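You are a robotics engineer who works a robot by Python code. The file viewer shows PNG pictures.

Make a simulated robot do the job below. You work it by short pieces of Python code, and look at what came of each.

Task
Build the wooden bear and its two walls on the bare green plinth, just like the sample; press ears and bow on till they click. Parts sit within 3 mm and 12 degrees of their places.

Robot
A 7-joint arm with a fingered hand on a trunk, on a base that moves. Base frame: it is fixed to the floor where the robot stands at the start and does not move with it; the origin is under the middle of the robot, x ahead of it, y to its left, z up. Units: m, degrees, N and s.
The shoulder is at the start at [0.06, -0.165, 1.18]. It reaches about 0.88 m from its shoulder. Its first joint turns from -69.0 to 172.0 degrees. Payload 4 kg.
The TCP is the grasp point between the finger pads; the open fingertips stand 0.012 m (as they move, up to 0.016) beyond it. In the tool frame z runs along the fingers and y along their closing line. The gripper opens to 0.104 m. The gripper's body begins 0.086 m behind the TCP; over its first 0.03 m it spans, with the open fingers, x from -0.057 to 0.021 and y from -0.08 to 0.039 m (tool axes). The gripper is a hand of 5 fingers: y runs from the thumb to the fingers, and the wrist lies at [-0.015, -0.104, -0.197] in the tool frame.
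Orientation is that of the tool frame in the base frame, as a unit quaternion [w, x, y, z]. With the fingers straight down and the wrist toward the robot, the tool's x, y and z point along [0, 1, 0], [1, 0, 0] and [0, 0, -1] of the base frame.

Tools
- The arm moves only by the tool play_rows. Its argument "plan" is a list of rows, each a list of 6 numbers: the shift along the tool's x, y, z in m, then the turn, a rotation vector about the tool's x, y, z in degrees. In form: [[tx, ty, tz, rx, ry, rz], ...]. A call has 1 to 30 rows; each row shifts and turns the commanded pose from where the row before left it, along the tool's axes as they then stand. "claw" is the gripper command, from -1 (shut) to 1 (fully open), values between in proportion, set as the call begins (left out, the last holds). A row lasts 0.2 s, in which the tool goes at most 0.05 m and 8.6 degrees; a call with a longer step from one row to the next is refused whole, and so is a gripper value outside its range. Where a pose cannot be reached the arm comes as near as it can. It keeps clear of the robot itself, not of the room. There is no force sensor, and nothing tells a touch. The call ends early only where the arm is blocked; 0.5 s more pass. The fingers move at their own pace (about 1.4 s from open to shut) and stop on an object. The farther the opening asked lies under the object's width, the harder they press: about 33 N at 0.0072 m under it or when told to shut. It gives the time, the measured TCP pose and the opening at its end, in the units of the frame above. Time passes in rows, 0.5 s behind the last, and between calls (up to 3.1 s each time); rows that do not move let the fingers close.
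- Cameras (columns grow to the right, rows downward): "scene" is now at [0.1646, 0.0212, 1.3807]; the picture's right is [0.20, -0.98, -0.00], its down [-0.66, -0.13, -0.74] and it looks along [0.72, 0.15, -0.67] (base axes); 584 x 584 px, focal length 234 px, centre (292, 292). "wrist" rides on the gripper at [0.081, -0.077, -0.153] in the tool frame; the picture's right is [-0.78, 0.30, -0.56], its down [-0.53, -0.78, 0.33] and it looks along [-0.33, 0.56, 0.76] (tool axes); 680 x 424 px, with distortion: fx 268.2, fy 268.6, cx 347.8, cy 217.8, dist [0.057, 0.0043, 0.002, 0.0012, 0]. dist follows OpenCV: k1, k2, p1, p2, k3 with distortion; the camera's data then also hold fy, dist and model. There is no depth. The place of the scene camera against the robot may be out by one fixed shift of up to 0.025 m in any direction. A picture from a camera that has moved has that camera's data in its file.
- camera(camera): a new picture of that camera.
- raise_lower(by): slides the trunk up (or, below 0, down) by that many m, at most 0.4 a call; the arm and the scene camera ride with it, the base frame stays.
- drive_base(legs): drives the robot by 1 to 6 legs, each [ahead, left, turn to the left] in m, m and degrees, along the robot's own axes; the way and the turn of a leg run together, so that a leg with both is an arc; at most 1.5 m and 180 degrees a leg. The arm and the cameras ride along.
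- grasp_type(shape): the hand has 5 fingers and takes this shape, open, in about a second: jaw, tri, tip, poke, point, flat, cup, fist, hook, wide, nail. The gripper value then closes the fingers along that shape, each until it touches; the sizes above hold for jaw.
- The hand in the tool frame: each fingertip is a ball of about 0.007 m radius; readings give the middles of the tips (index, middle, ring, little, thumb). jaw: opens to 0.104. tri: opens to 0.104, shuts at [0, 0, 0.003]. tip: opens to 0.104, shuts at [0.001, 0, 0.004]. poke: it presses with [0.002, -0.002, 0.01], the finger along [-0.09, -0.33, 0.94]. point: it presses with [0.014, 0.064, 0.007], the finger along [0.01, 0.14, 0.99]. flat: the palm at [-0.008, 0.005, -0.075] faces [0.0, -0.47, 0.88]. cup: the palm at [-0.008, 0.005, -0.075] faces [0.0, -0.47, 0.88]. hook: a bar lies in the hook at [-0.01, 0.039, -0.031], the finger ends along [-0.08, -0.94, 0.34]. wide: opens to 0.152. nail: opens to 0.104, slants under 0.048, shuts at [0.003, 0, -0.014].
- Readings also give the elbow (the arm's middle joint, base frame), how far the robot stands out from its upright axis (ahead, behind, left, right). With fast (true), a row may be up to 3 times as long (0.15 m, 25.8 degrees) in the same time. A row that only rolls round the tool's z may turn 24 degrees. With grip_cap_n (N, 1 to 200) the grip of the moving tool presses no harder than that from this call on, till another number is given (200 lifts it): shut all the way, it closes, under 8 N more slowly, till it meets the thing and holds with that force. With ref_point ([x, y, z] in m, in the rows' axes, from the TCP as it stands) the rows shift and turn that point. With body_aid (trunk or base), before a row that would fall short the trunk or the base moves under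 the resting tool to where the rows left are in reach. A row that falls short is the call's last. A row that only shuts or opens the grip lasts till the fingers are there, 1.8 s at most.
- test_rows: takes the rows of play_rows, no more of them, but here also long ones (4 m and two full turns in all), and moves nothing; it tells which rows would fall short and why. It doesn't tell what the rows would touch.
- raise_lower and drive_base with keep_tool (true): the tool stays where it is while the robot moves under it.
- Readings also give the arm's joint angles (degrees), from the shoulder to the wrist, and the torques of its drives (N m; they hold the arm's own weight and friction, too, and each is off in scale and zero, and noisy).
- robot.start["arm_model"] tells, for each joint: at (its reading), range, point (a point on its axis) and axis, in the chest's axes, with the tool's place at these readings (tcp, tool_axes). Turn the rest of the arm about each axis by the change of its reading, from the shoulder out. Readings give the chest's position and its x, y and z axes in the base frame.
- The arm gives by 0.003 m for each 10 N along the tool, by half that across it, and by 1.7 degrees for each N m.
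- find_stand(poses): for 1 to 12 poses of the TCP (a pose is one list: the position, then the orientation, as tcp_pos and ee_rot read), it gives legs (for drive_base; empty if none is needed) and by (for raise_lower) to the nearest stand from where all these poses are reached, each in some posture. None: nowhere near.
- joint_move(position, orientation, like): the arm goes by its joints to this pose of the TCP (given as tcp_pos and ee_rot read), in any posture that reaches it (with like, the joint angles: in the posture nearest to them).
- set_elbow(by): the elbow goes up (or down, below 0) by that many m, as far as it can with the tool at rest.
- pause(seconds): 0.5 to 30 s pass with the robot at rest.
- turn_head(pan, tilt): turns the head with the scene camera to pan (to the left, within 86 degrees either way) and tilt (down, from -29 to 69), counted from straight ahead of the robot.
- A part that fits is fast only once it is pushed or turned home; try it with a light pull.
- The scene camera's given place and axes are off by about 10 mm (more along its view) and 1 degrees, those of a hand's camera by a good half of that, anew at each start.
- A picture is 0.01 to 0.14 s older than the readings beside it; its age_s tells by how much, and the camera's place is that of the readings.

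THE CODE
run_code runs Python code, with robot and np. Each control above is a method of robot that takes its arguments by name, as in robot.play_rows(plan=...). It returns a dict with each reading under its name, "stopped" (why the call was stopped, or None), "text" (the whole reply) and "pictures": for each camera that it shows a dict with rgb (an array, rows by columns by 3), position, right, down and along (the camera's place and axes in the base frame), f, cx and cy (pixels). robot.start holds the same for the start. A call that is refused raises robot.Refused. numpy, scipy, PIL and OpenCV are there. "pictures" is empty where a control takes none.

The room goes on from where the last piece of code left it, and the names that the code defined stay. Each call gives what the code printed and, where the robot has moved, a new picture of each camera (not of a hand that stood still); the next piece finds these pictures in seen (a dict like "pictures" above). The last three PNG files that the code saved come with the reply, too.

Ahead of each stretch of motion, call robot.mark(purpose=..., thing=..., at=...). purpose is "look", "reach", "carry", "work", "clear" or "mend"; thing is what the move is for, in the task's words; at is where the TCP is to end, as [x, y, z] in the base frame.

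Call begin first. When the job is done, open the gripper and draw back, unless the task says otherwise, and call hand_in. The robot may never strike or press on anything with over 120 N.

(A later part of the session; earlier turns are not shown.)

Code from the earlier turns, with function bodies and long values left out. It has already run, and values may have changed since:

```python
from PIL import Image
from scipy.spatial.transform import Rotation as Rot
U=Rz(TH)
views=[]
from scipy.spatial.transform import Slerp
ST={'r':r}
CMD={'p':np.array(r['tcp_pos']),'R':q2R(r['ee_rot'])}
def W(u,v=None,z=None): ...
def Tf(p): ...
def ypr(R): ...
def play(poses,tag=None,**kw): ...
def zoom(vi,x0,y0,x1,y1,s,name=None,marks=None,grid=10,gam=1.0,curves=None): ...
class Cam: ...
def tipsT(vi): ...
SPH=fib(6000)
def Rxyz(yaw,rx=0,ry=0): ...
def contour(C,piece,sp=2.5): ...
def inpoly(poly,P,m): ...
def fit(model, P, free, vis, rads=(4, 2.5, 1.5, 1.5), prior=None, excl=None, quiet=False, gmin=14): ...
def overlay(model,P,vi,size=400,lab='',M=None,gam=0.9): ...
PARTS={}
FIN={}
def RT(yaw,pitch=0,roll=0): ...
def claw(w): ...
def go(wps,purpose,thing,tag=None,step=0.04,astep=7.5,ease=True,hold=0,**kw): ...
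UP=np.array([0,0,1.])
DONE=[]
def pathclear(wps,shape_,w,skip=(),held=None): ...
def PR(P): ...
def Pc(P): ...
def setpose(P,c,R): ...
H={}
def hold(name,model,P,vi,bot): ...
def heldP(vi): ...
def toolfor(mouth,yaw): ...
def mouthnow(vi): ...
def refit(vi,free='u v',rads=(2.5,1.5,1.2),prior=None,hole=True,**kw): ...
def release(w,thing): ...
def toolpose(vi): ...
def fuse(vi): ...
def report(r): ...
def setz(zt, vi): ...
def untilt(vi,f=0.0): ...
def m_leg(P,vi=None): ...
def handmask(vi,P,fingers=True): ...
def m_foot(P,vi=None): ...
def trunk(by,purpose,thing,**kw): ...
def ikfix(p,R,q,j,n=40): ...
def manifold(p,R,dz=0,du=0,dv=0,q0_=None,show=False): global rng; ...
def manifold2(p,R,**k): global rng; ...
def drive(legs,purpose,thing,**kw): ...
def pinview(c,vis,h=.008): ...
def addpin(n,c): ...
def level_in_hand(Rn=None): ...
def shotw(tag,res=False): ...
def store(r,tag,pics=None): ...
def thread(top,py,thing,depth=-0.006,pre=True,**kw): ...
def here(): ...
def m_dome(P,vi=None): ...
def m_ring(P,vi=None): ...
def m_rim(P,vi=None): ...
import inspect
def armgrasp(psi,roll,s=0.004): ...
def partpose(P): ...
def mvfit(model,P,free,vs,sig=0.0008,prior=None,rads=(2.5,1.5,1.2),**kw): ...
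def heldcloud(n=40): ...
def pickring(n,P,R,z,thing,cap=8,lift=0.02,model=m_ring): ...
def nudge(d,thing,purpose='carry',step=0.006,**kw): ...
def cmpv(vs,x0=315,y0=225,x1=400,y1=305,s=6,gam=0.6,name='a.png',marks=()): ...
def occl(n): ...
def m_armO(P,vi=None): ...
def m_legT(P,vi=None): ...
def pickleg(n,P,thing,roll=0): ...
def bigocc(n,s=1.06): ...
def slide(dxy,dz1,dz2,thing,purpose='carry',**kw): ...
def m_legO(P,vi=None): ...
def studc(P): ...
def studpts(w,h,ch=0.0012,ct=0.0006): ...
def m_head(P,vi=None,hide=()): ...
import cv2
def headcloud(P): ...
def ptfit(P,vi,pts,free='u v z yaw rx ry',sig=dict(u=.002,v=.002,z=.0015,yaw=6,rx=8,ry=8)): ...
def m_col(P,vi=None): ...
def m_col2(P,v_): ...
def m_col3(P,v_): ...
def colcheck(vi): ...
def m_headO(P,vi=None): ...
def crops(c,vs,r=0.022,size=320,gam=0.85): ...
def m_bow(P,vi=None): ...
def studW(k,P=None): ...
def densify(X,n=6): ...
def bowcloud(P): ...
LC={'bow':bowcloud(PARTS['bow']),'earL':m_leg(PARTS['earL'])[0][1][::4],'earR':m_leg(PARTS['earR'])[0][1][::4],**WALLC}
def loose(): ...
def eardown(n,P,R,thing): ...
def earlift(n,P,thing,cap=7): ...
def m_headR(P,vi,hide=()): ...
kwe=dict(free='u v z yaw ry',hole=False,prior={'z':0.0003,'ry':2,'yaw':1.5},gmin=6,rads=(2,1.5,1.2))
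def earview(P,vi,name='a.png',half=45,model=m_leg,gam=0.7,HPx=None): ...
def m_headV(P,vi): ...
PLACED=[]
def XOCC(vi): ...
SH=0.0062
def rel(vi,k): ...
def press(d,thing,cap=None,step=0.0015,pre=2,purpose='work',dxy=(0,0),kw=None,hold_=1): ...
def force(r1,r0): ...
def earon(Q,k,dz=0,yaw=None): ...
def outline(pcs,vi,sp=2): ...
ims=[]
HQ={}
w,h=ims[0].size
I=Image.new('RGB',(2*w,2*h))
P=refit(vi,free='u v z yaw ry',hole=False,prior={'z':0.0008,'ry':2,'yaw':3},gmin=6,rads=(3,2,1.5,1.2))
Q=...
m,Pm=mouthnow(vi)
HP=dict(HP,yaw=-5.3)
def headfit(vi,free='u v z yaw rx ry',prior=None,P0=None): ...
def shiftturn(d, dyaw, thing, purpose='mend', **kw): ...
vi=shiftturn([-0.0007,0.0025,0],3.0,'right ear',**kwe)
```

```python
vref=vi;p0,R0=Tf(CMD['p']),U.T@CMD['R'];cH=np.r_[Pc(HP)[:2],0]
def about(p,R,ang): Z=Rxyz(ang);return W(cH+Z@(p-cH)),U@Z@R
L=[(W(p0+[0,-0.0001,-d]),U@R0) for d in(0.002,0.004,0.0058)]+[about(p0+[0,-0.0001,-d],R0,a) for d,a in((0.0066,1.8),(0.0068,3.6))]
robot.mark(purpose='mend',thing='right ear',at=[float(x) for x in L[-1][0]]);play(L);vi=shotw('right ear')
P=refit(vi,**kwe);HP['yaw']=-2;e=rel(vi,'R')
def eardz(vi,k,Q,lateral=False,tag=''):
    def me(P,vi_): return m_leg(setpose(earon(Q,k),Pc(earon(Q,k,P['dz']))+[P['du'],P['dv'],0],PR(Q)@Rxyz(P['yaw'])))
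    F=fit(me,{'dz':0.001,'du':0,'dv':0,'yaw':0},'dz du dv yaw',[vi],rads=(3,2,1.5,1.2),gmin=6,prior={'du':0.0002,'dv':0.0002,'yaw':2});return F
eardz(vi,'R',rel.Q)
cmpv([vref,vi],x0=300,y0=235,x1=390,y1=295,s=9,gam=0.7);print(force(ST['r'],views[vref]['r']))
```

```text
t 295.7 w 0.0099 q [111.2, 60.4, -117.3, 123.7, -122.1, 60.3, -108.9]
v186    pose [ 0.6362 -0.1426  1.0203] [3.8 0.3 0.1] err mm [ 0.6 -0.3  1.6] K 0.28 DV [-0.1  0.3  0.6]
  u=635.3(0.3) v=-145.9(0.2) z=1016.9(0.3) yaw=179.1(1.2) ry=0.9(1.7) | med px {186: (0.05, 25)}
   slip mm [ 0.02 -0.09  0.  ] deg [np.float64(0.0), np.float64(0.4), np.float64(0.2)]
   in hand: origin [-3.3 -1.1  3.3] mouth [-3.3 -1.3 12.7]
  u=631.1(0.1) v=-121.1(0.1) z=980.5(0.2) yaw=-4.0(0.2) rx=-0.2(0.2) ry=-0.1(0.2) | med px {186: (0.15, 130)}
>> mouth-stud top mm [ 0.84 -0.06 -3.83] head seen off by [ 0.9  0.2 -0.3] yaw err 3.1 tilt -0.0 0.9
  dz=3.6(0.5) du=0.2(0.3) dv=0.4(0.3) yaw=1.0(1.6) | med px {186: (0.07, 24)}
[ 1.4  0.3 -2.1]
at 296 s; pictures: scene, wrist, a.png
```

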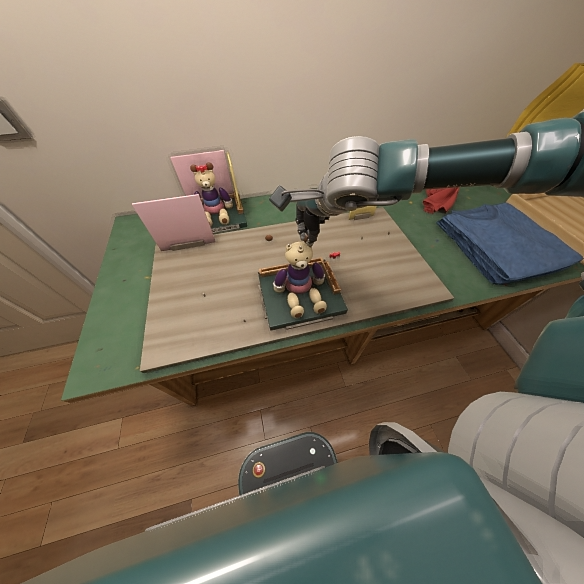

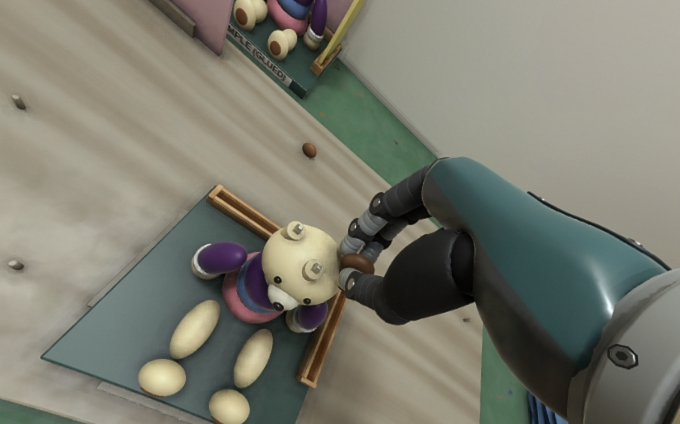

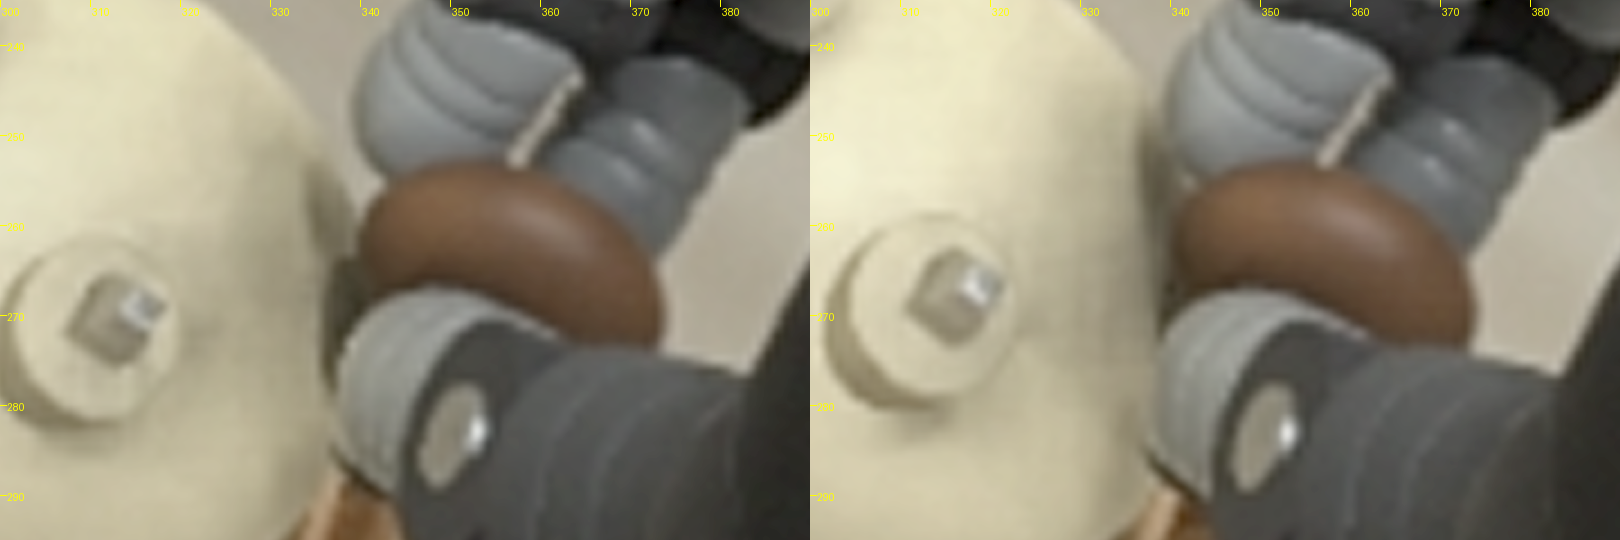

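```python
p0,R0=Tf(CMD['p']),U.T@CMD['R']
L=[about(p0-UP*d,R0,a) for d,a in((0.001,1.0),(0.0018,2.0))]
robot.mark(purpose='mend',thing='right ear',at=[float(x) for x in L[-1][0]]);play(L)
vi=release(0.026,'right ear');DONE.remove('earR');LC.pop('earR',None)
PLACED[:]=[('hull',(m_leg(earon(HP,'R'))[0][1][::3]),{})]
Q=headfit(vi);F=eardz(vi,'R',Q);vrest=vi
def seatview(vi,k,Q,name='a.png'):
    c=Cam(vi)(Pc(earon(Q,k)))[0];zoom(vi,c[0]-50,c[1]-30,c[0]+35,c[1]+35,11,name,marks=[(outline(m_leg(earon(Q,k)),vi),'cyan'),(outline(m_head(Q),vi),'yellow')],gam=0.7)
seatview(vi,'R',Q)
```

```text
t 297.1 w 0.0102 q [110.8, 60.5, -117.3, 123.0, -121.7, 58.7, -111.3]
t 298.6 w 0.0283 q [110.7, 60.5, -117.3, 123.1, -121.8, 58.6, -111.2]
v187    pose [ 0.6367 -0.1412  1.0168] [5.8 0.1 0.3] err mm [ 0.3  0.9 -0.6] K 0.26 DV [0.  0.1 0.2]
  u=630.1(0.1) v=-120.9(0.1) z=979.8(0.2) yaw=-0.3(0.2) rx=-0.1(0.2) ry=-0.1(0.2) | med px {187: (0.13, 140)}
  dz=1.5(0.5) du=0.4(0.3) dv=0.2(0.3) yaw=-0.1(0.6) | med px {187: (0.09, 39)}
at 299 s; pictures: scene, wrist, a.png
```

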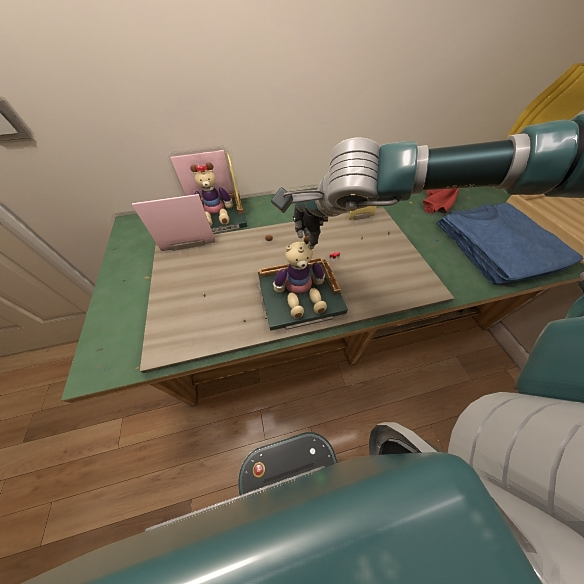

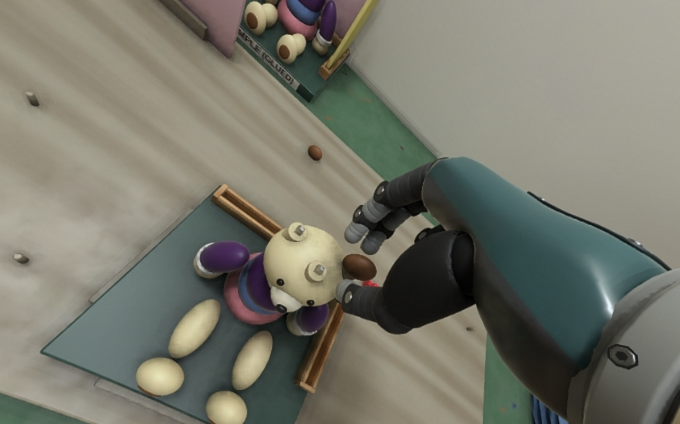

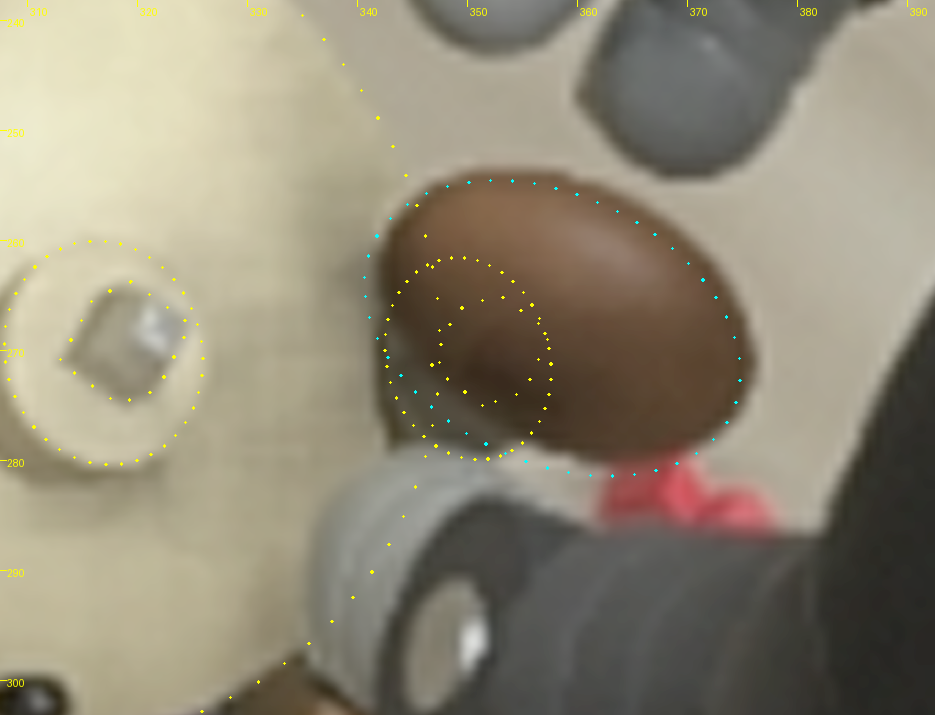

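```python
HP=dict(HP,yaw=-0.4)
def toppress(k,Q,thing,over=0.007,rest=0.0015,yaw=None,off=(-0.0005,0.0009,0.0191),cpt=None,purpose='work'):
    c=Pc(earon(Q,k,rest)) if cpt is None else cpt;R=RT(Q['yaw'] if yaw is None else yaw);pc=c-R@np.array(off)
    p0,R0=Tf(CMD['p']),U.T@CMD['R']
    vi=go([(p0*[1,1,0]*0.7+pc*[1,1,0]*0.3+UP*(p0[2]+0.011),R0),(pc+UP*0.004,R)],purpose,thing,step=0.012,ease=False)
    Qv=headfit(vi);cv_=Pc(earon(Qv,k,rest)) if cpt is None else cpt+studW(k,Qv)-studW(k,Q);p,Rr=toolpose(vi);e=Rr.T@(cv_-p)-off;print('   top of part in tool, off by',(e*1000).round(1))
    return vi,Rr@e
vi,e=toppress('R',Q,'right ear');vpre=vi
seatview(vi,'R',headfit(vi))
```

```text
t 299.7 w 0.0283 q [113.5, 59.9, -116.9, 124.2, -120.1, 64.2, -106.0]
v188    pose [ 0.6343 -0.1458  1.0383] [-0.1  0.  -0.1] err mm [ 0.4 -0.9 -0.2] K 0.21 DV [0.1 0.1 1. ]
  u=631.2(0.1) v=-120.9(0.1) z=980.0(0.2) yaw=-0.5(0.2) rx=-0.1(0.1) ry=-0.3(0.2) | med px {188: (0.15, 143)}
   top of part in tool, off by [0.9 0.6 3.7]
  u=631.2(0.1) v=-120.9(0.1) z=980.0(0.2) yaw=-0.5(0.2) rx=-0.1(0.1) ry=-0.3(0.2) | med px {188: (0.15, 143)}
at 300 s; pictures: scene, wrist, a.png
```

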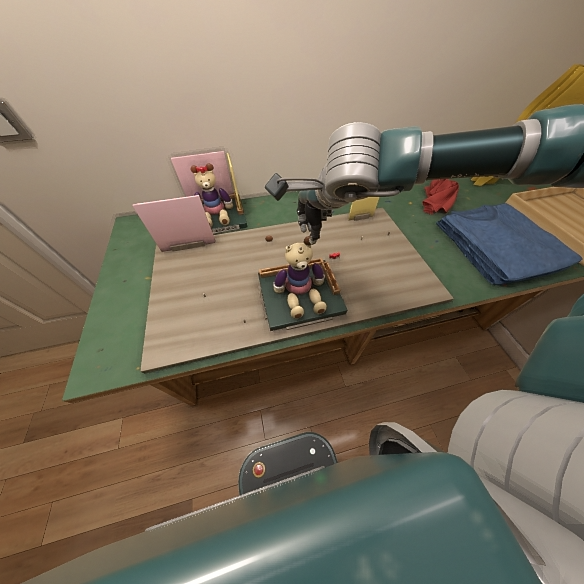

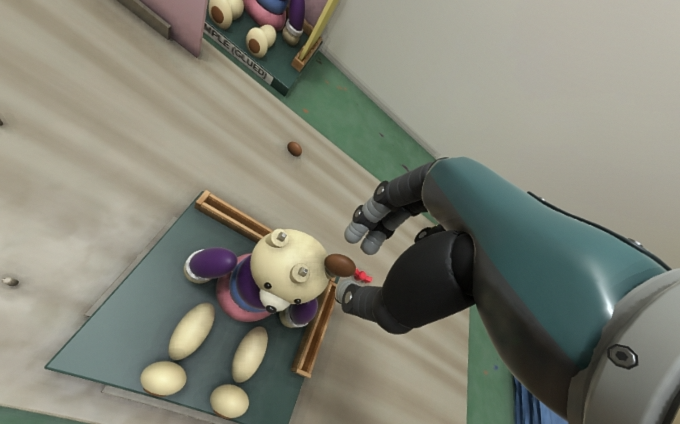

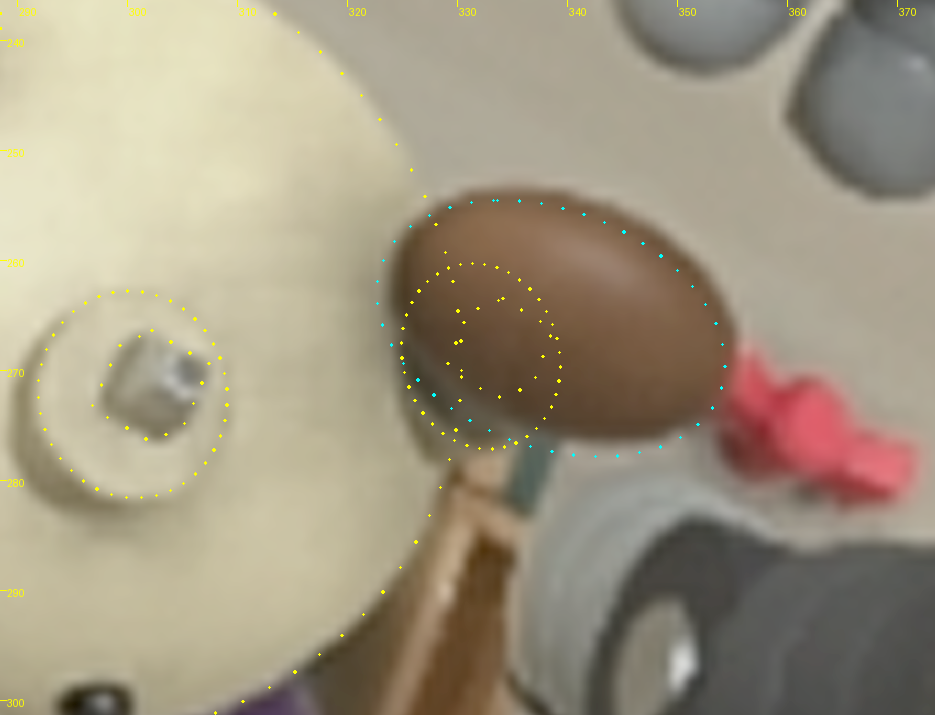

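```python
F=eardz(vi,'R',headfit(vi))
vi=press(0.011,'right ear',cap=33,pre=3,step=0.002,dxy=e[:2]*0.7)
print('force on the hand',force(ST['r'],views[vpre]['r']))
Q=headfit(vi);F=eardz(vi,'R',Q);seatview(vi,'R',Q)
```

```text
u=631.2(0.1) v=-120.9(0.1) z=980.0(0.2) yaw=-0.5(0.2) rx=-0.1(0.1) ry=-0.3(0.2) | med px {188: (0.15, 143)}
  dz=1.6(0.5) du=0.6(0.3) dv=0.1(0.2) yaw=0.4(0.8) | med px {188: (0.1, 32)}
t 303.0 w 0.0002 q [112.4, 59.4, -117.0, 123.8, -121.5, 63.7, -105.3]
v189    pose [ 0.6356 -0.1452  1.0326] [-0.1  0.4 -0.1] err mm [ 1.2 -0.7  5.2] K 0.25 DV [-0.1 -0.2  0.5]
   give mm [ 1.2 -0.7  5.2] reading [ 0.7 -0.3  5.6] [6.93, -4.2, 2.81, 0.01, 0.35, -0.45, 0.01] 0.0002 [0.0087, 0.0014, 0.0041] [-0.0092, -0.0002, 0.0015] [-0.0001, 0.0003, 0.0004]
force on the hand [-1.8 -2.7 12.6]
  u=631.2(0.1) v=-121.8(0.1) z=980.0(0.2) yaw=0.4(0.2) rx=1.3(0.1) ry=0.9(0.2) | med px {189: (0.14, 136)}
  dz=0.4(0.4) du=0.0(0.2) dv=0.0(0.2) yaw=-0.1(0.9) | med px {189: (0.06, 19)}
at 303 s; pictures: scene, wrist, a.png
```

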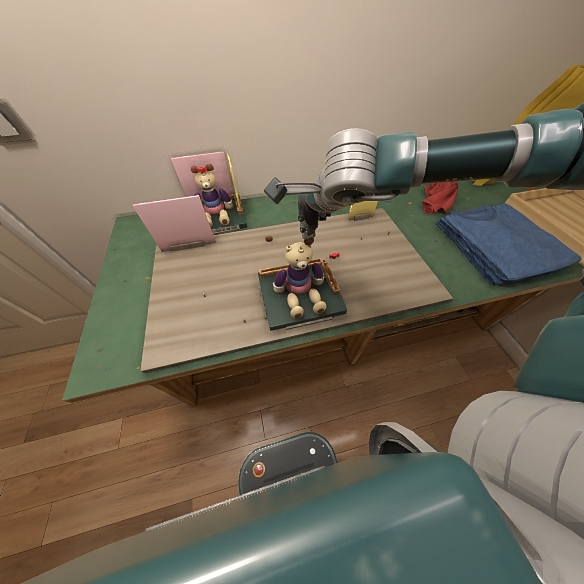

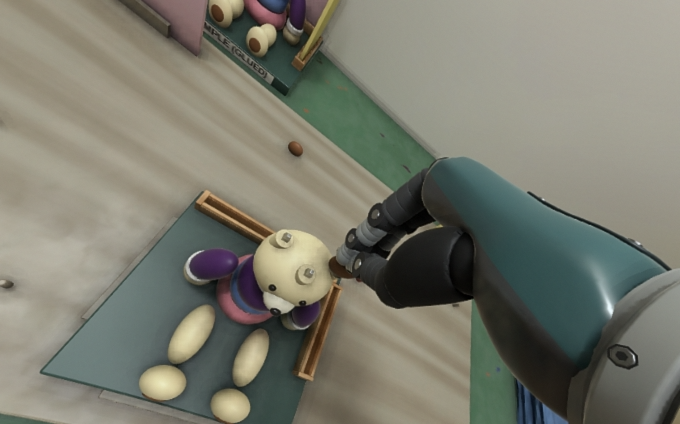

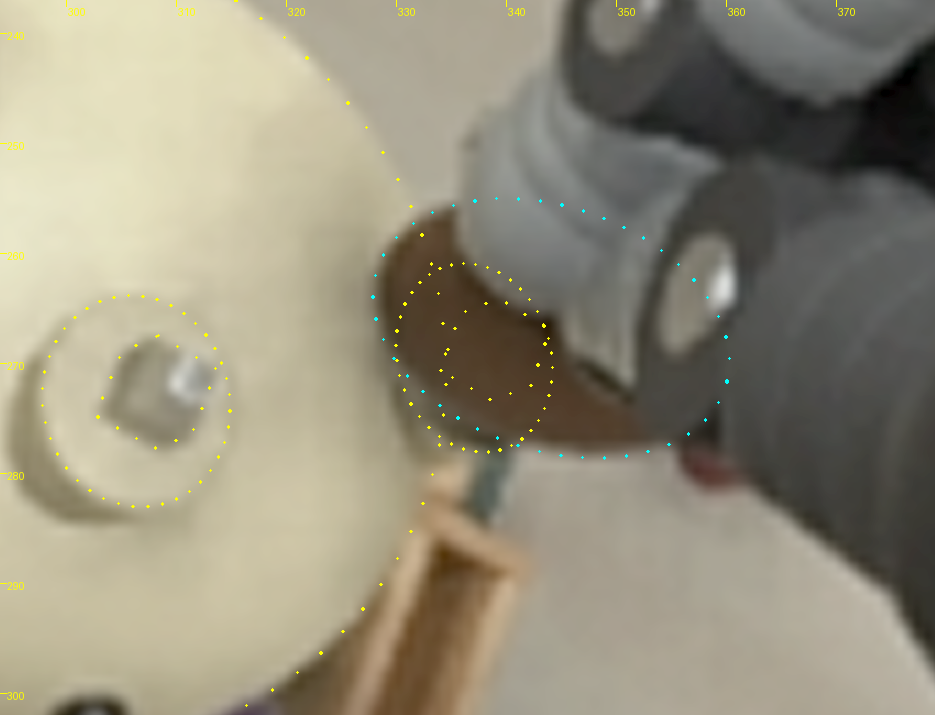

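```python
vi=press(0.003,'right ear',pre=0,step=0.0015,dxy=(-0.0002,0))
print('force on the hand',force(ST['r'],views[vpre]['r']))
Q=headfit(vi);F=eardz(vi,'R',Q);seatview(vi,'R',Q,'b.png')
p0,R0=Tf(CMD['p']),U.T@CMD['R']
robot.mark(purpose='work',thing='right ear',at=[float(x) for x in W(p0+UP*0.013)])
play([(W(p0+UP*d),U@R0) for d in(0.004,0.009,0.013)])
r=robot.play_rows(plan=[[0.]*6],claw=claw(0.026));ST['r']=r;vi=shotw('right ear')
Q=headfit(vi);F=eardz(vi,'R',Q);seatview(vi,'R',Q)
```

```text
t 303.7 w 0.0002 q [112.3, 59.4, -116.9, 123.7, -121.9, 63.6, -105.2]
v190    pose [ 0.6362 -0.1451  1.0325] [-0.1  0.6 -0.2] err mm [ 2.  -0.6  8.1] K 0.25 DV [0.2 0.  0.8]
   give mm [ 2.  -0.6  8.1] reading [ 1.4 -0.3  8.4] [4.34, -3.84, 0.87, 0.69, 0.79, -0.48, 0.06] 0.0002 [0.0096, 0.0011, 0.0029] [-0.0092, -0.0002, 0.0015] [-0.0001, 0.0003, 0.0004]
force on the hand [-2.3 -3.6 18.1]
  u=631.3(0.1) v=-121.7(0.1) z=979.9(0.2) yaw=0.9(0.2) rx=1.5(0.1) ry=1.1(0.2) | med px {190: (0.14, 138)}
  dz=0.3(0.4) du=0.0(0.2) dv=0.0(0.2) yaw=-0.1(0.9) | med px {190: (0.14, 20)}
t 304.8 w 0.0002 q [112.9, 59.6, -116.5, 124.0, -120.4, 64.3, -105.9]
v191    pose [ 0.6353 -0.1445  1.0366] [-0.1  0.  -0.1] err mm [ 1.1 -0.  -0.8] K 0.25 DV [-0.1  0.   0.6]
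  u=630.4(0.1) v=-121.1(0.1) z=979.8(0.2) yaw=1.6(0.2) rx=-0.1(0.1) ry=-0.1(0.1) | med px {191: (0.14, 140)}
  dz=0.3(0.3) du=0.1(0.2) dv=0.1(0.2) yaw=0.3(0.8) | med px {191: (0.09, 31)}
at 306 s; pictures: scene, wrist, b.png, a.png
```

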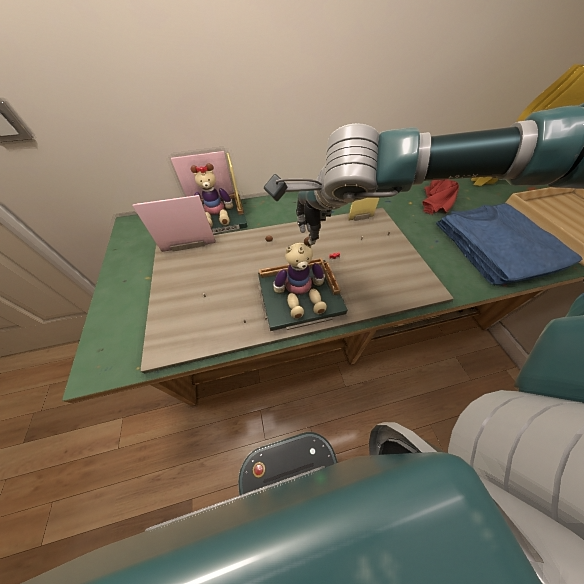

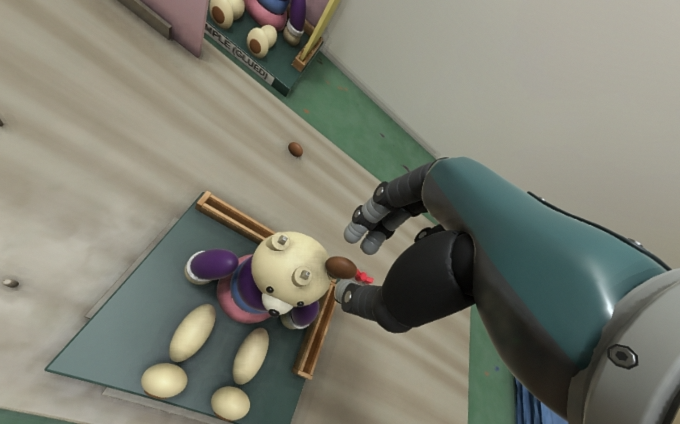

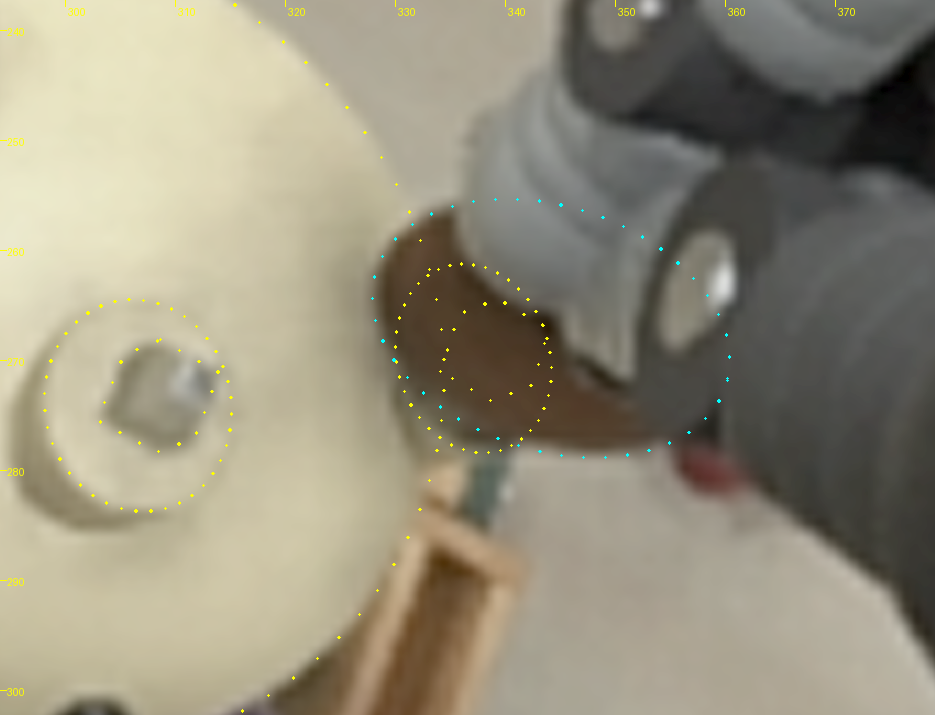

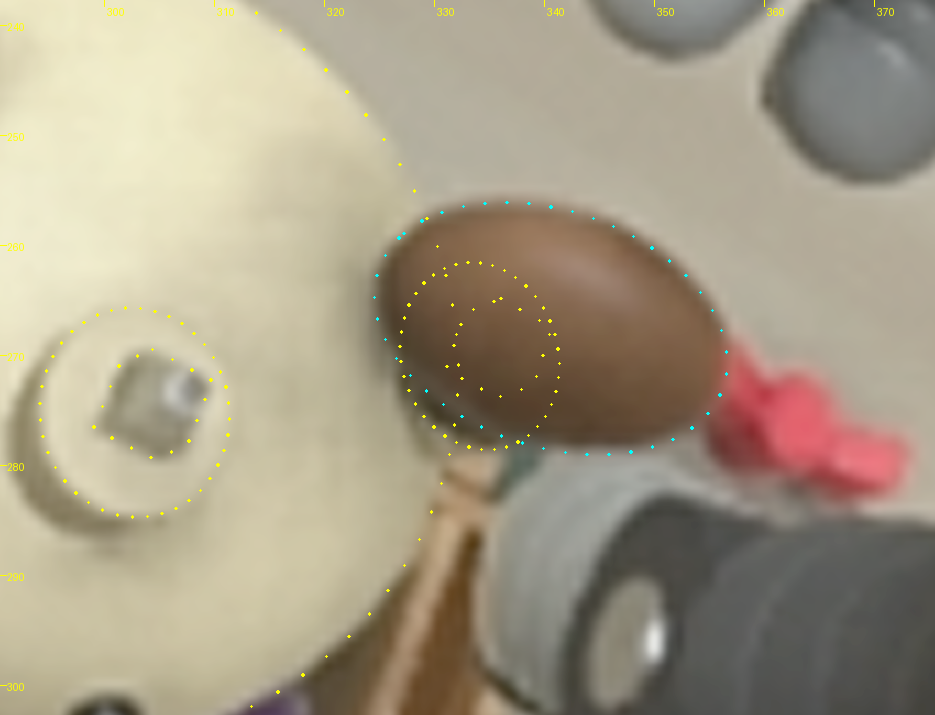

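```python
HP=dict(HP,yaw=1.5)
def lightpull(k,Q,thing,cap=2,cpt=None,yaw=None,off=(-0.0003,-0.0003,0.0042),w=0.026,dzf=None,view=None):
    dzf=dzf or eardz;view=view or seatview
    c=Pc(earon(Q,k,0.0003)) if cpt is None else cpt;R=RT(Q['yaw'] if yaw is None else yaw);g=c-R@np.array(off)
    vi=go([(g,R)],'work',thing,step=0.008,ease=False)
    p0,R0=Tf(CMD['p']),U.T@CMD['R']
    robot.mark(purpose='work',thing=thing,at=[float(x) for x in W(p0+UP*0.003)])
    r=robot.play_rows(plan=[[0.]*6],claw=-1,grip_cap_n=cap);ST['r']=r;report(r);v0=shotw(thing+' pinched');print(r['fingertips'][0],r['fingertips'][1],r['fingertips'][4])
    Q0=headfit(v0);dzf(v0,k,Q0);view(v0,k,Q0,'b.png')
    vi=press(-0.0032,thing,pre=0,step=0.0011,hold_=0);print('force',force(ST['r'],r))
    Q1=headfit(vi,prior={'z':0.002,'u':0.001,'v':0.001,'yaw':3,'rx':2,'ry':2});F=dzf(vi,k,Q1);view(vi,k,Q1)
    return vi,Q1,F
vi,Q,F=lightpull('R',Q,'right ear')
```

```text
t 307.0 w 0.0261 q [110.4, 59.8, -117.2, 123.5, -123.5, 61.5, -106.5]
v192    pose [ 0.6365 -0.1442  1.0184] [ 1.8  0.2 -0.1] err mm [0.2 0.9 0.1] K 0.23 DV [0.  0.4 0.4]
t 308.4 w 0.0071 q [110.4, 59.8, -117.3, 123.5, -123.5, 61.5, -106.5]
v193    pose [ 0.6365 -0.1441  1.0183] [ 1.8  0.2 -0.1] err mm [ 0.2  0.8 -0. ] K 0 DV [0.  0.4 0.4]
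[0.0083, 0.0096, 0.0056] [-0.0082, 0.011, 0.0037] [-0.0003, -0.0139, 0.0039]
  u=629.4(0.1) v=-121.4(0.1) z=979.9(0.2) yaw=1.4(0.2) rx=-0.1(0.2) ry=-0.1(0.1) | med px {193: (0.17, 143)}
  dz=0.2(0.3) du=0.1(0.2) dv=0.1(0.2) yaw=-0.8(1.2) | med px {193: (0.07, 26)}
t 310.1 w 0.0072 q [110.9, 60.0, -117.0, 123.8, -122.9, 61.9, -106.8]
v194    pose [ 0.6367 -0.1441  1.0232] [ 1.8  0.3 -0.2] err mm [0.4 0.8 1.6] K 0.24 DV [-0.   0.4  0.7]
   give mm [0.4 0.8 1.6] reading [1.  1.2 2.7] [13.23, -2.13, 6.7, -0.51, -0.7, -0.24, 0.02] 0.0072 [0.0083, 0.0096, 0.0056] [-0.0082, 0.011, 0.0037] [-0.0003, -0.0139, 0.0039]
force [ 0.2  0.5 -1. ]
  u=631.0(0.1) v=-121.5(0.1) z=984.0(0.3) yaw=-0.1(0.2) rx=-0.7(0.2) ry=-1.3(0.1) | med px {194: (0.14, 138)}
  dz=0.4(0.4) du=0.2(0.2) dv=0.1(0.2) yaw=-0.6(1.3) | med px {194: (0.11, 26)}
at 310 s; pictures: scene, wrist, b.png, a.png
```

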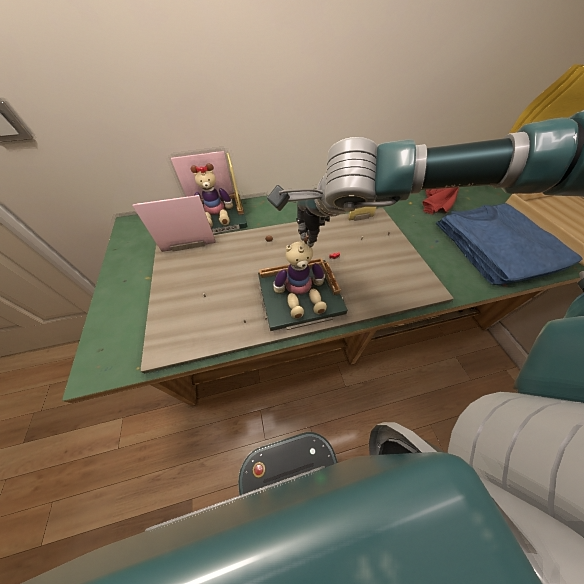

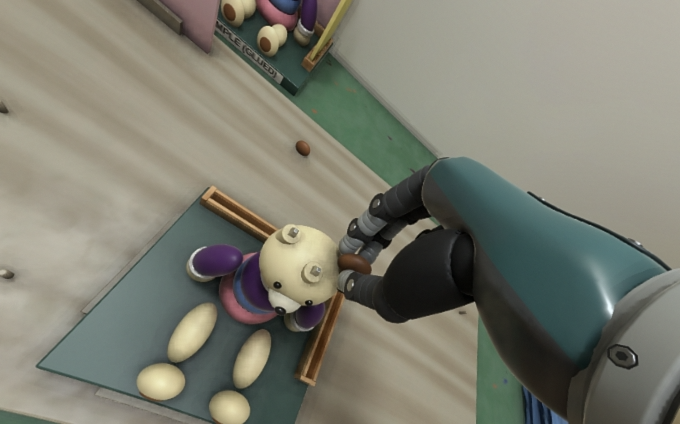

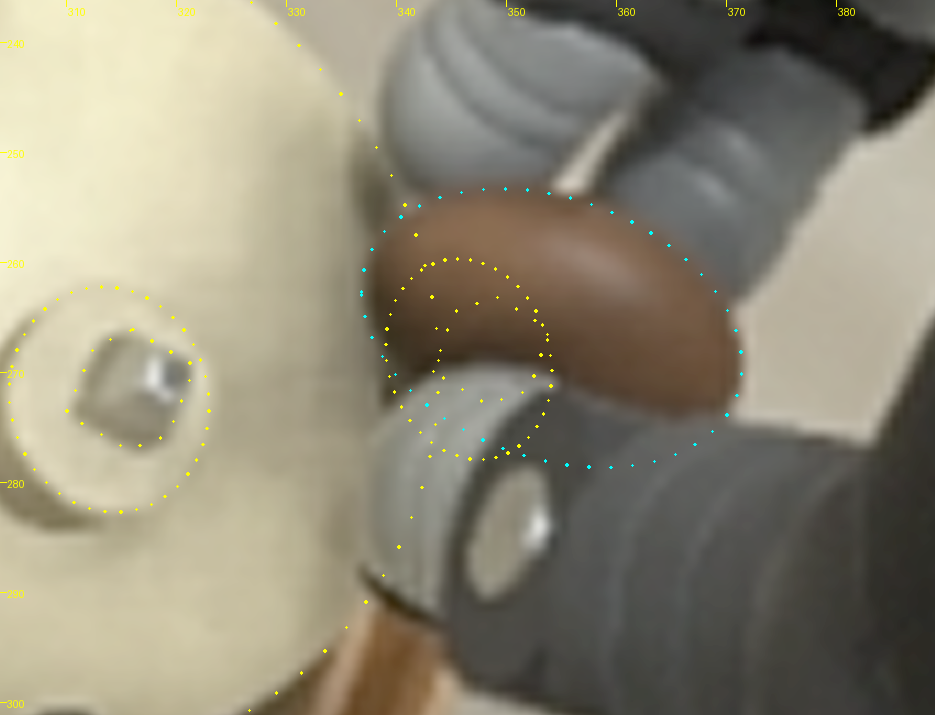

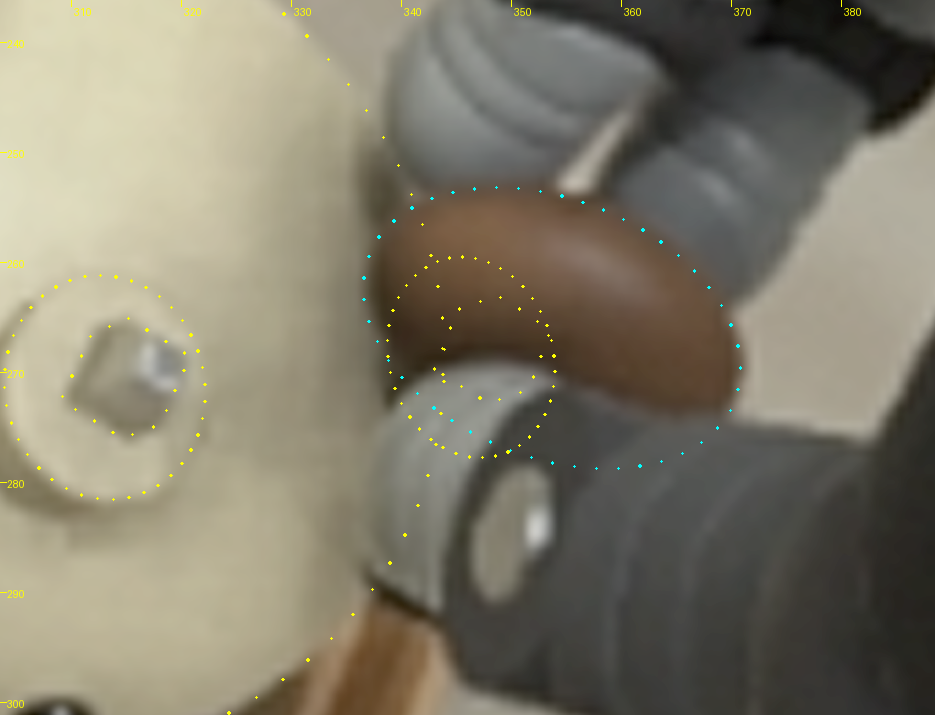

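```python
p0,R0=Tf(CMD['p']),U.T@CMD['R']
robot.mark(purpose='clear',thing='right ear',at=[float(x) for x in W(p0-UP*0.0036)])
play([(W(p0-UP*d),U@R0) for d in(0.002,0.0036)])
r=robot.play_rows(plan=[[0.]*6],claw=claw(0.028));ST['r']=r;vi=shotw('right ear let go')
Q=headfit(vi,prior={'z':0.002,'u':0.001,'v':0.001,'yaw':3,'rx':2,'ry':2});F=eardz(vi,'R',Q)
assert abs(Q['z']-0.9802)<0.0015
DONE.append('earR');FIN['earR']=m_leg(earon(dict(HP,yaw=Q['yaw']),'R'))[0][1][::4];HP['yaw']=Q['yaw']
P=PARTS['earL'];Rb=RT(P['yaw']);p0,R0=Tf(CMD['p']),U.T@CMD['R']
hv=np.array([P['u'],P['v'],0.885])
wps=[(p0+UP*0.03,R0),(np.array([0.70,-0.125,1.05]),RT(-2)),(np.array([0.825,-0.088,0.96]),RT(-8)),(hv,Rb)]
assert pathclear(wps,'tri',0.028,['post'])>0.003
vi=go(wps,'reach','left ear',step=0.045)
P=fit(m_leg,P,'u v yaw',[vi],gmin=8)
overlay(m_leg,P,vi,size=400,M=fit.M).save('a.png')
```

```text
t 310.7 w 0.0076 q [110.4, 59.9, -117.1, 123.9, -123.6, 61.8, -106.3]
v195    pose [ 0.6348 -0.1436  1.0192] [ 1.8  0.3 -0.1] err mm [-1.5  1.3  1.2] K 0.24 DV [0.  0.4 0.6]
  u=629.4(0.1) v=-121.8(0.1) z=980.5(0.3) yaw=-0.1(0.2) rx=-0.2(0.2) ry=-0.1(0.1) | med px {195: (0.12, 138)}
  dz=0.1(0.3) du=0.3(0.2) dv=0.1(0.2) yaw=-0.0(0.6) | med px {195: (0.09, 37)}
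clearance (np.float64(0.0057), 'earR', array([ 0.636, -0.145,  1.023]))
t 314.4 w 0.0285 q [87.9, 22.0, -115.4, 62.6, -117.5, 46.9, -108.8]
v196    pose [ 0.8534 -0.0789  0.8868] [-9.5 -0.4 -0. ] err mm [0.9 1.2 1.8] K 0.27 DV [0. 0. 0.]
  u=853.4(0.1) v=-79.7(0.1) yaw=-9.7(1.3) | med px {196: (0.07, 29)}
at 314 s; pictures: scene, wrist, a.png
```

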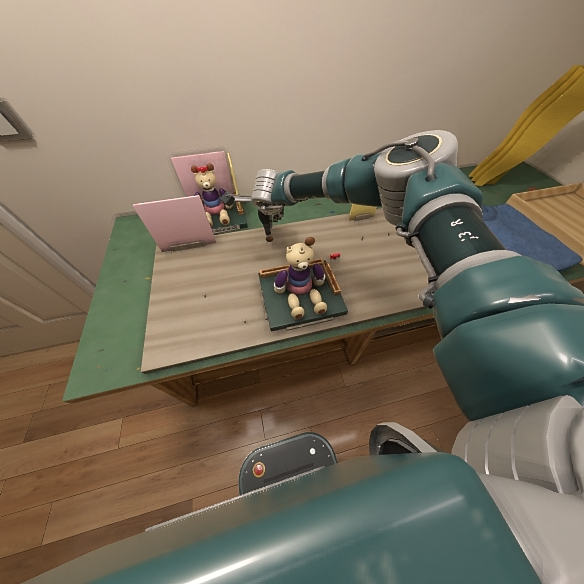

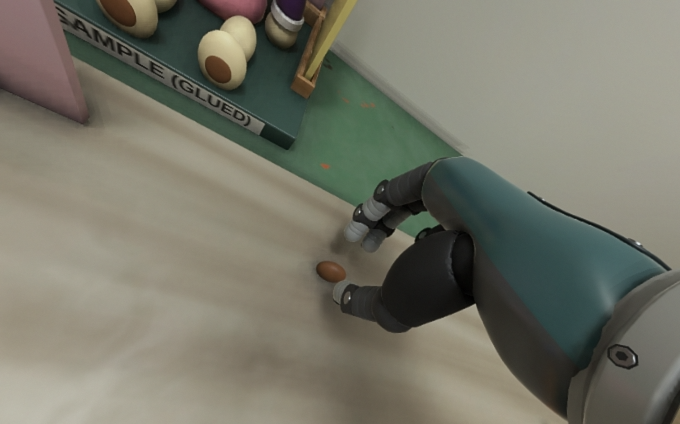

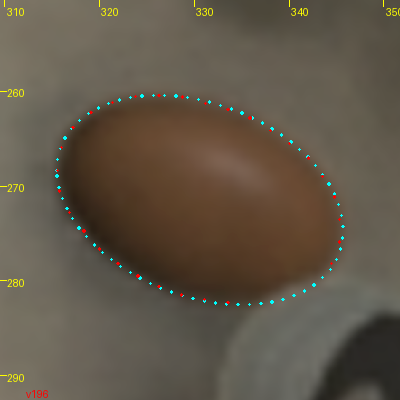

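```python
src=inspect.getsource(eardown).replace("[-0.0002,-0.0007,0.0037]","[0.0,-0.0002,0.0037]");exec(src)
vi,P,e=eardown('earL',P,Rb,'left ear')
if abs(e[1])>0.0014 or abs(e[0])>0.0014:
    p0,R0=Tf(CMD['p']),U.T@CMD['R']
    vi=go([(p0+R0@[e[0]*0.75,e[1]*0.75,0],R0)],'reach','left ear',ease=False)
    P=fit(m_leg,dict(PARTS['earL']),'u v',[vi],gmin=6);p,Rr=toolpose(vi);e=Rr.T@(Pc(P)-p);print('part in tool',(e*1000).round(1))
if abs(e[1])<0.0016: vi,P=earlift('earL',P,'left ear',cap=5)
```

```text
t 315.7 w 0.0285 q [84.3, 20.4, -116.2, 59.2, -120.3, 44.0, -106.9]
v197    pose [ 0.8533 -0.0785  0.8522] [-9.5  0.1 -0.1] err mm [ 0.3  1.4 -0.5] K 0.56 DV [0. 0. 0.]
  u=852.7(0.1) v=-78.6(0.1) yaw=-6.9(1.3) | med px {197: (0.08, 38)}
part in tool [-0.2 -0.6  2.9] [[0.0094, 0.0206, 0.0052], [-0.0076, 0.0226, 0.0039], [-0.025, -0.0073, -0.0548], [-0.0355, -0.0084, -0.0622], [-0.0002, -0.0223, 0.0037]]
   corr mm 0.0
t 317.1 w 0.0091 q [84.4, 20.4, -116.2, 59.2, -120.2, 44.0, -106.9]
[0.0087, 0.0114, 0.0032] [-0.0087, 0.0129, 0.0033] [-0.0003, -0.0115, 0.0022]
v198    pose [ 0.8536 -0.0786  0.8526] [-9.5  0.2 -0.1] err mm [0.4 0.6 0.1] K 0 DV [0. 0. 0.]
  u=855.1(0.2) v=-79.7(0.2) yaw=-7.3(1.5) | med px {198: (0.12, 27)}
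   in hand: origin [-0.8  1.6  3.3] mouth [-0.8  1.6 12.7]
t 318.2 w 0.0099 q [86.7, 21.6, -115.6, 61.8, -119.2, 45.9, -107.6]
v199    pose [ 0.8533 -0.0808  0.8756] [-9.6  0.1  0. ] err mm [ 0.1 -1.6  1.2] K 0.4 DV [0. 0. 0.]
  u=854.7(0.3) v=-82.3(0.4) z=872.3(0.5) yaw=-8.4(1.6) ry=-1.1(1.9) | med px {199: (0.08, 27)}
   slip mm [-0.11 -0.41 -0.1 ] deg [np.float64(0.0), np.float64(-1.2), np.float64(-1.0)]
   in hand: origin [-1.3  1.6  3.4] mouth [-1.2  1.7 12.8]
[[0.0087, 0.0114, 0.0032], [-0.0087, 0.0129, 0.0033], [-0.0244, -0.0056, -0.062], [-0.0376, -0.0058, -0.0684], [-0.0003, -0.0115, 0.0022]] 0.0099
at 318 s; pictures: scene, wrist, a.png, b.png
```

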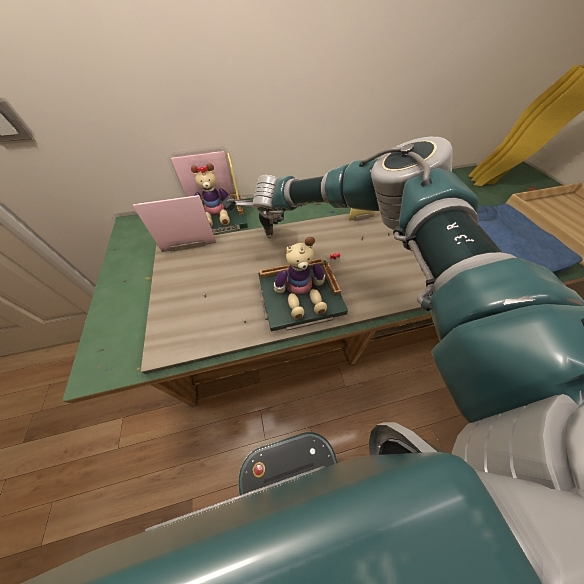

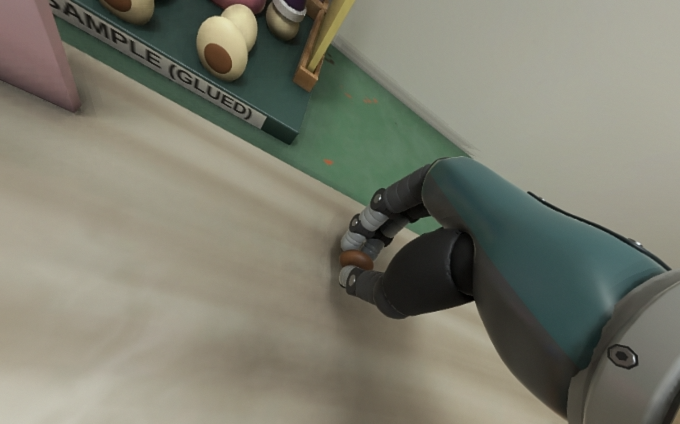

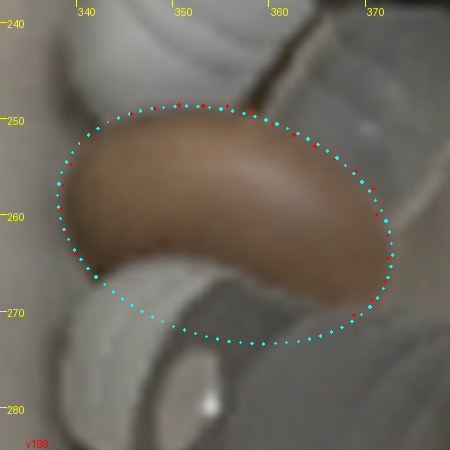

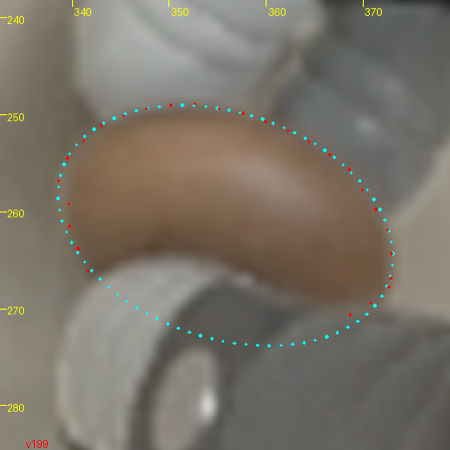

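```python
untilt(vi,0.3);HID={'L','R'};PLACED[:]=[('hull',m_leg(earon(HP,'R'))[0][1][::3],{})]
top=studW('L')+UP*SH;py=HP['yaw']
ph,Rh=toolfor(top+UP*0.008,py);p0,R0=Tf(CMD['p']),U.T@CMD['R'];print(ph,ypr(U@Rh))
sl=Slerp([0,1],Rot.from_matrix(np.array([R0,Rh])))
wps=[(np.array([0.825,-0.083,0.95]),sl(0.2).as_matrix()),(np.array([0.72,-0.092,1.035]),sl(0.7).as_matrix()),(ph+[0.018,0,0.014],Rh),(ph,Rh)]
assert pathclear(wps,'tri',0.012,['earL','post'],held=heldcloud())>0.004
vi=go(wps,'carry','left ear',step=0.035)
P=refit(vi,**kwe)
def m_headE(P,vi):
    pc=m_headV(P,vi);C=Cam(vi);ft=tipsT(vi)
    oc=[cv2.convexHull(C(SPH[::8]*0.011+t).astype(np.float32))[:,0].astype(float) for t in ft[[0,1,4]]]+[cv2.convexHull(C(k[1]).astype(np.float32))[:,0].astype(float) for k in (H['model'](heldP(vi),None) if H else [])]
    for k in EARSON:
        e_=m_leg(earon(P,k,0.0002))[0];pc.append((e_[0],e_[1],dict(top=1,keep=lambda X,p,C:~np.any([inpoly(h,p,1.5) for h in oc],axis=0))))
    return pc
EARSON=['R']
def headfit(vi,free='u v z yaw rx ry',prior=None,P0=None):
    return fit(m_headE,P0 or HP,free,[vi],rads=(2.5,1.5,1.2),gmin=8,prior=prior or {'z':0.0006,'u':0.001,'v':0.001,'yaw':3,'rx':0.5,'ry':0.5})
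e=rel(vi,'L');overlay(m_headE,rel.Q,vi,size=800,M=fit.M).save('b.png')
earview(P,vi,HPx=rel.Q);print(ST['r']['fingertips'],ST['r']['width'])
```

```text
[ 0.6337 -0.0955  1.0324] [-1.3604 -0.1912 -0.066 ]
clearance (np.float64(0.0087), 'headtop', array([ 0.634, -0.096,  1.032]))
t 320.6 w 0.0099 q [112.6, 50.7, -116.3, 124.3, -121.2, 67.4, -95.6]
v200    pose [ 0.6329 -0.0953  1.0321] [-1.5 -0.   0. ] err mm [-0.8  0.2 -0.3] K 0.29 DV [ 0.  -0.4 -0.2]
  u=634.6(0.2) v=-96.9(0.2) z=1028.7(0.3) yaw=-0.7(1.2) ry=-0.3(1.5) | med px {200: (0.13, 27)}
   slip mm [ 0.14 -0.34 -0.04] deg [np.float64(0.0), np.float64(-0.1), np.float64(-0.4)]
   in hand: origin [-1.6  1.7  3.4] mouth [-1.6  1.8 12.8]
  u=630.3(0.2) v=-120.6(0.2) z=980.6(0.6) yaw=3.9(1.5) rx=0.0(0.5) ry=-0.2(0.4) | med px {200: (0.15, 43)}
>> mouth-stud top mm [ 1.19 -1.16  7.94] head seen off by [-0.   0.8 -0.2] yaw err -4.5 tilt 0.1 -0.3
[[0.0087, 0.0114, 0.0032], [-0.0087, 0.0129, 0.0033], [-0.0244, -0.0056, -0.062], [-0.0376, -0.0058, -0.0684], [-0.0003, -0.0115, 0.0022]] 0.0099
at 321 s; pictures: scene, wrist, b.png, a.png
```

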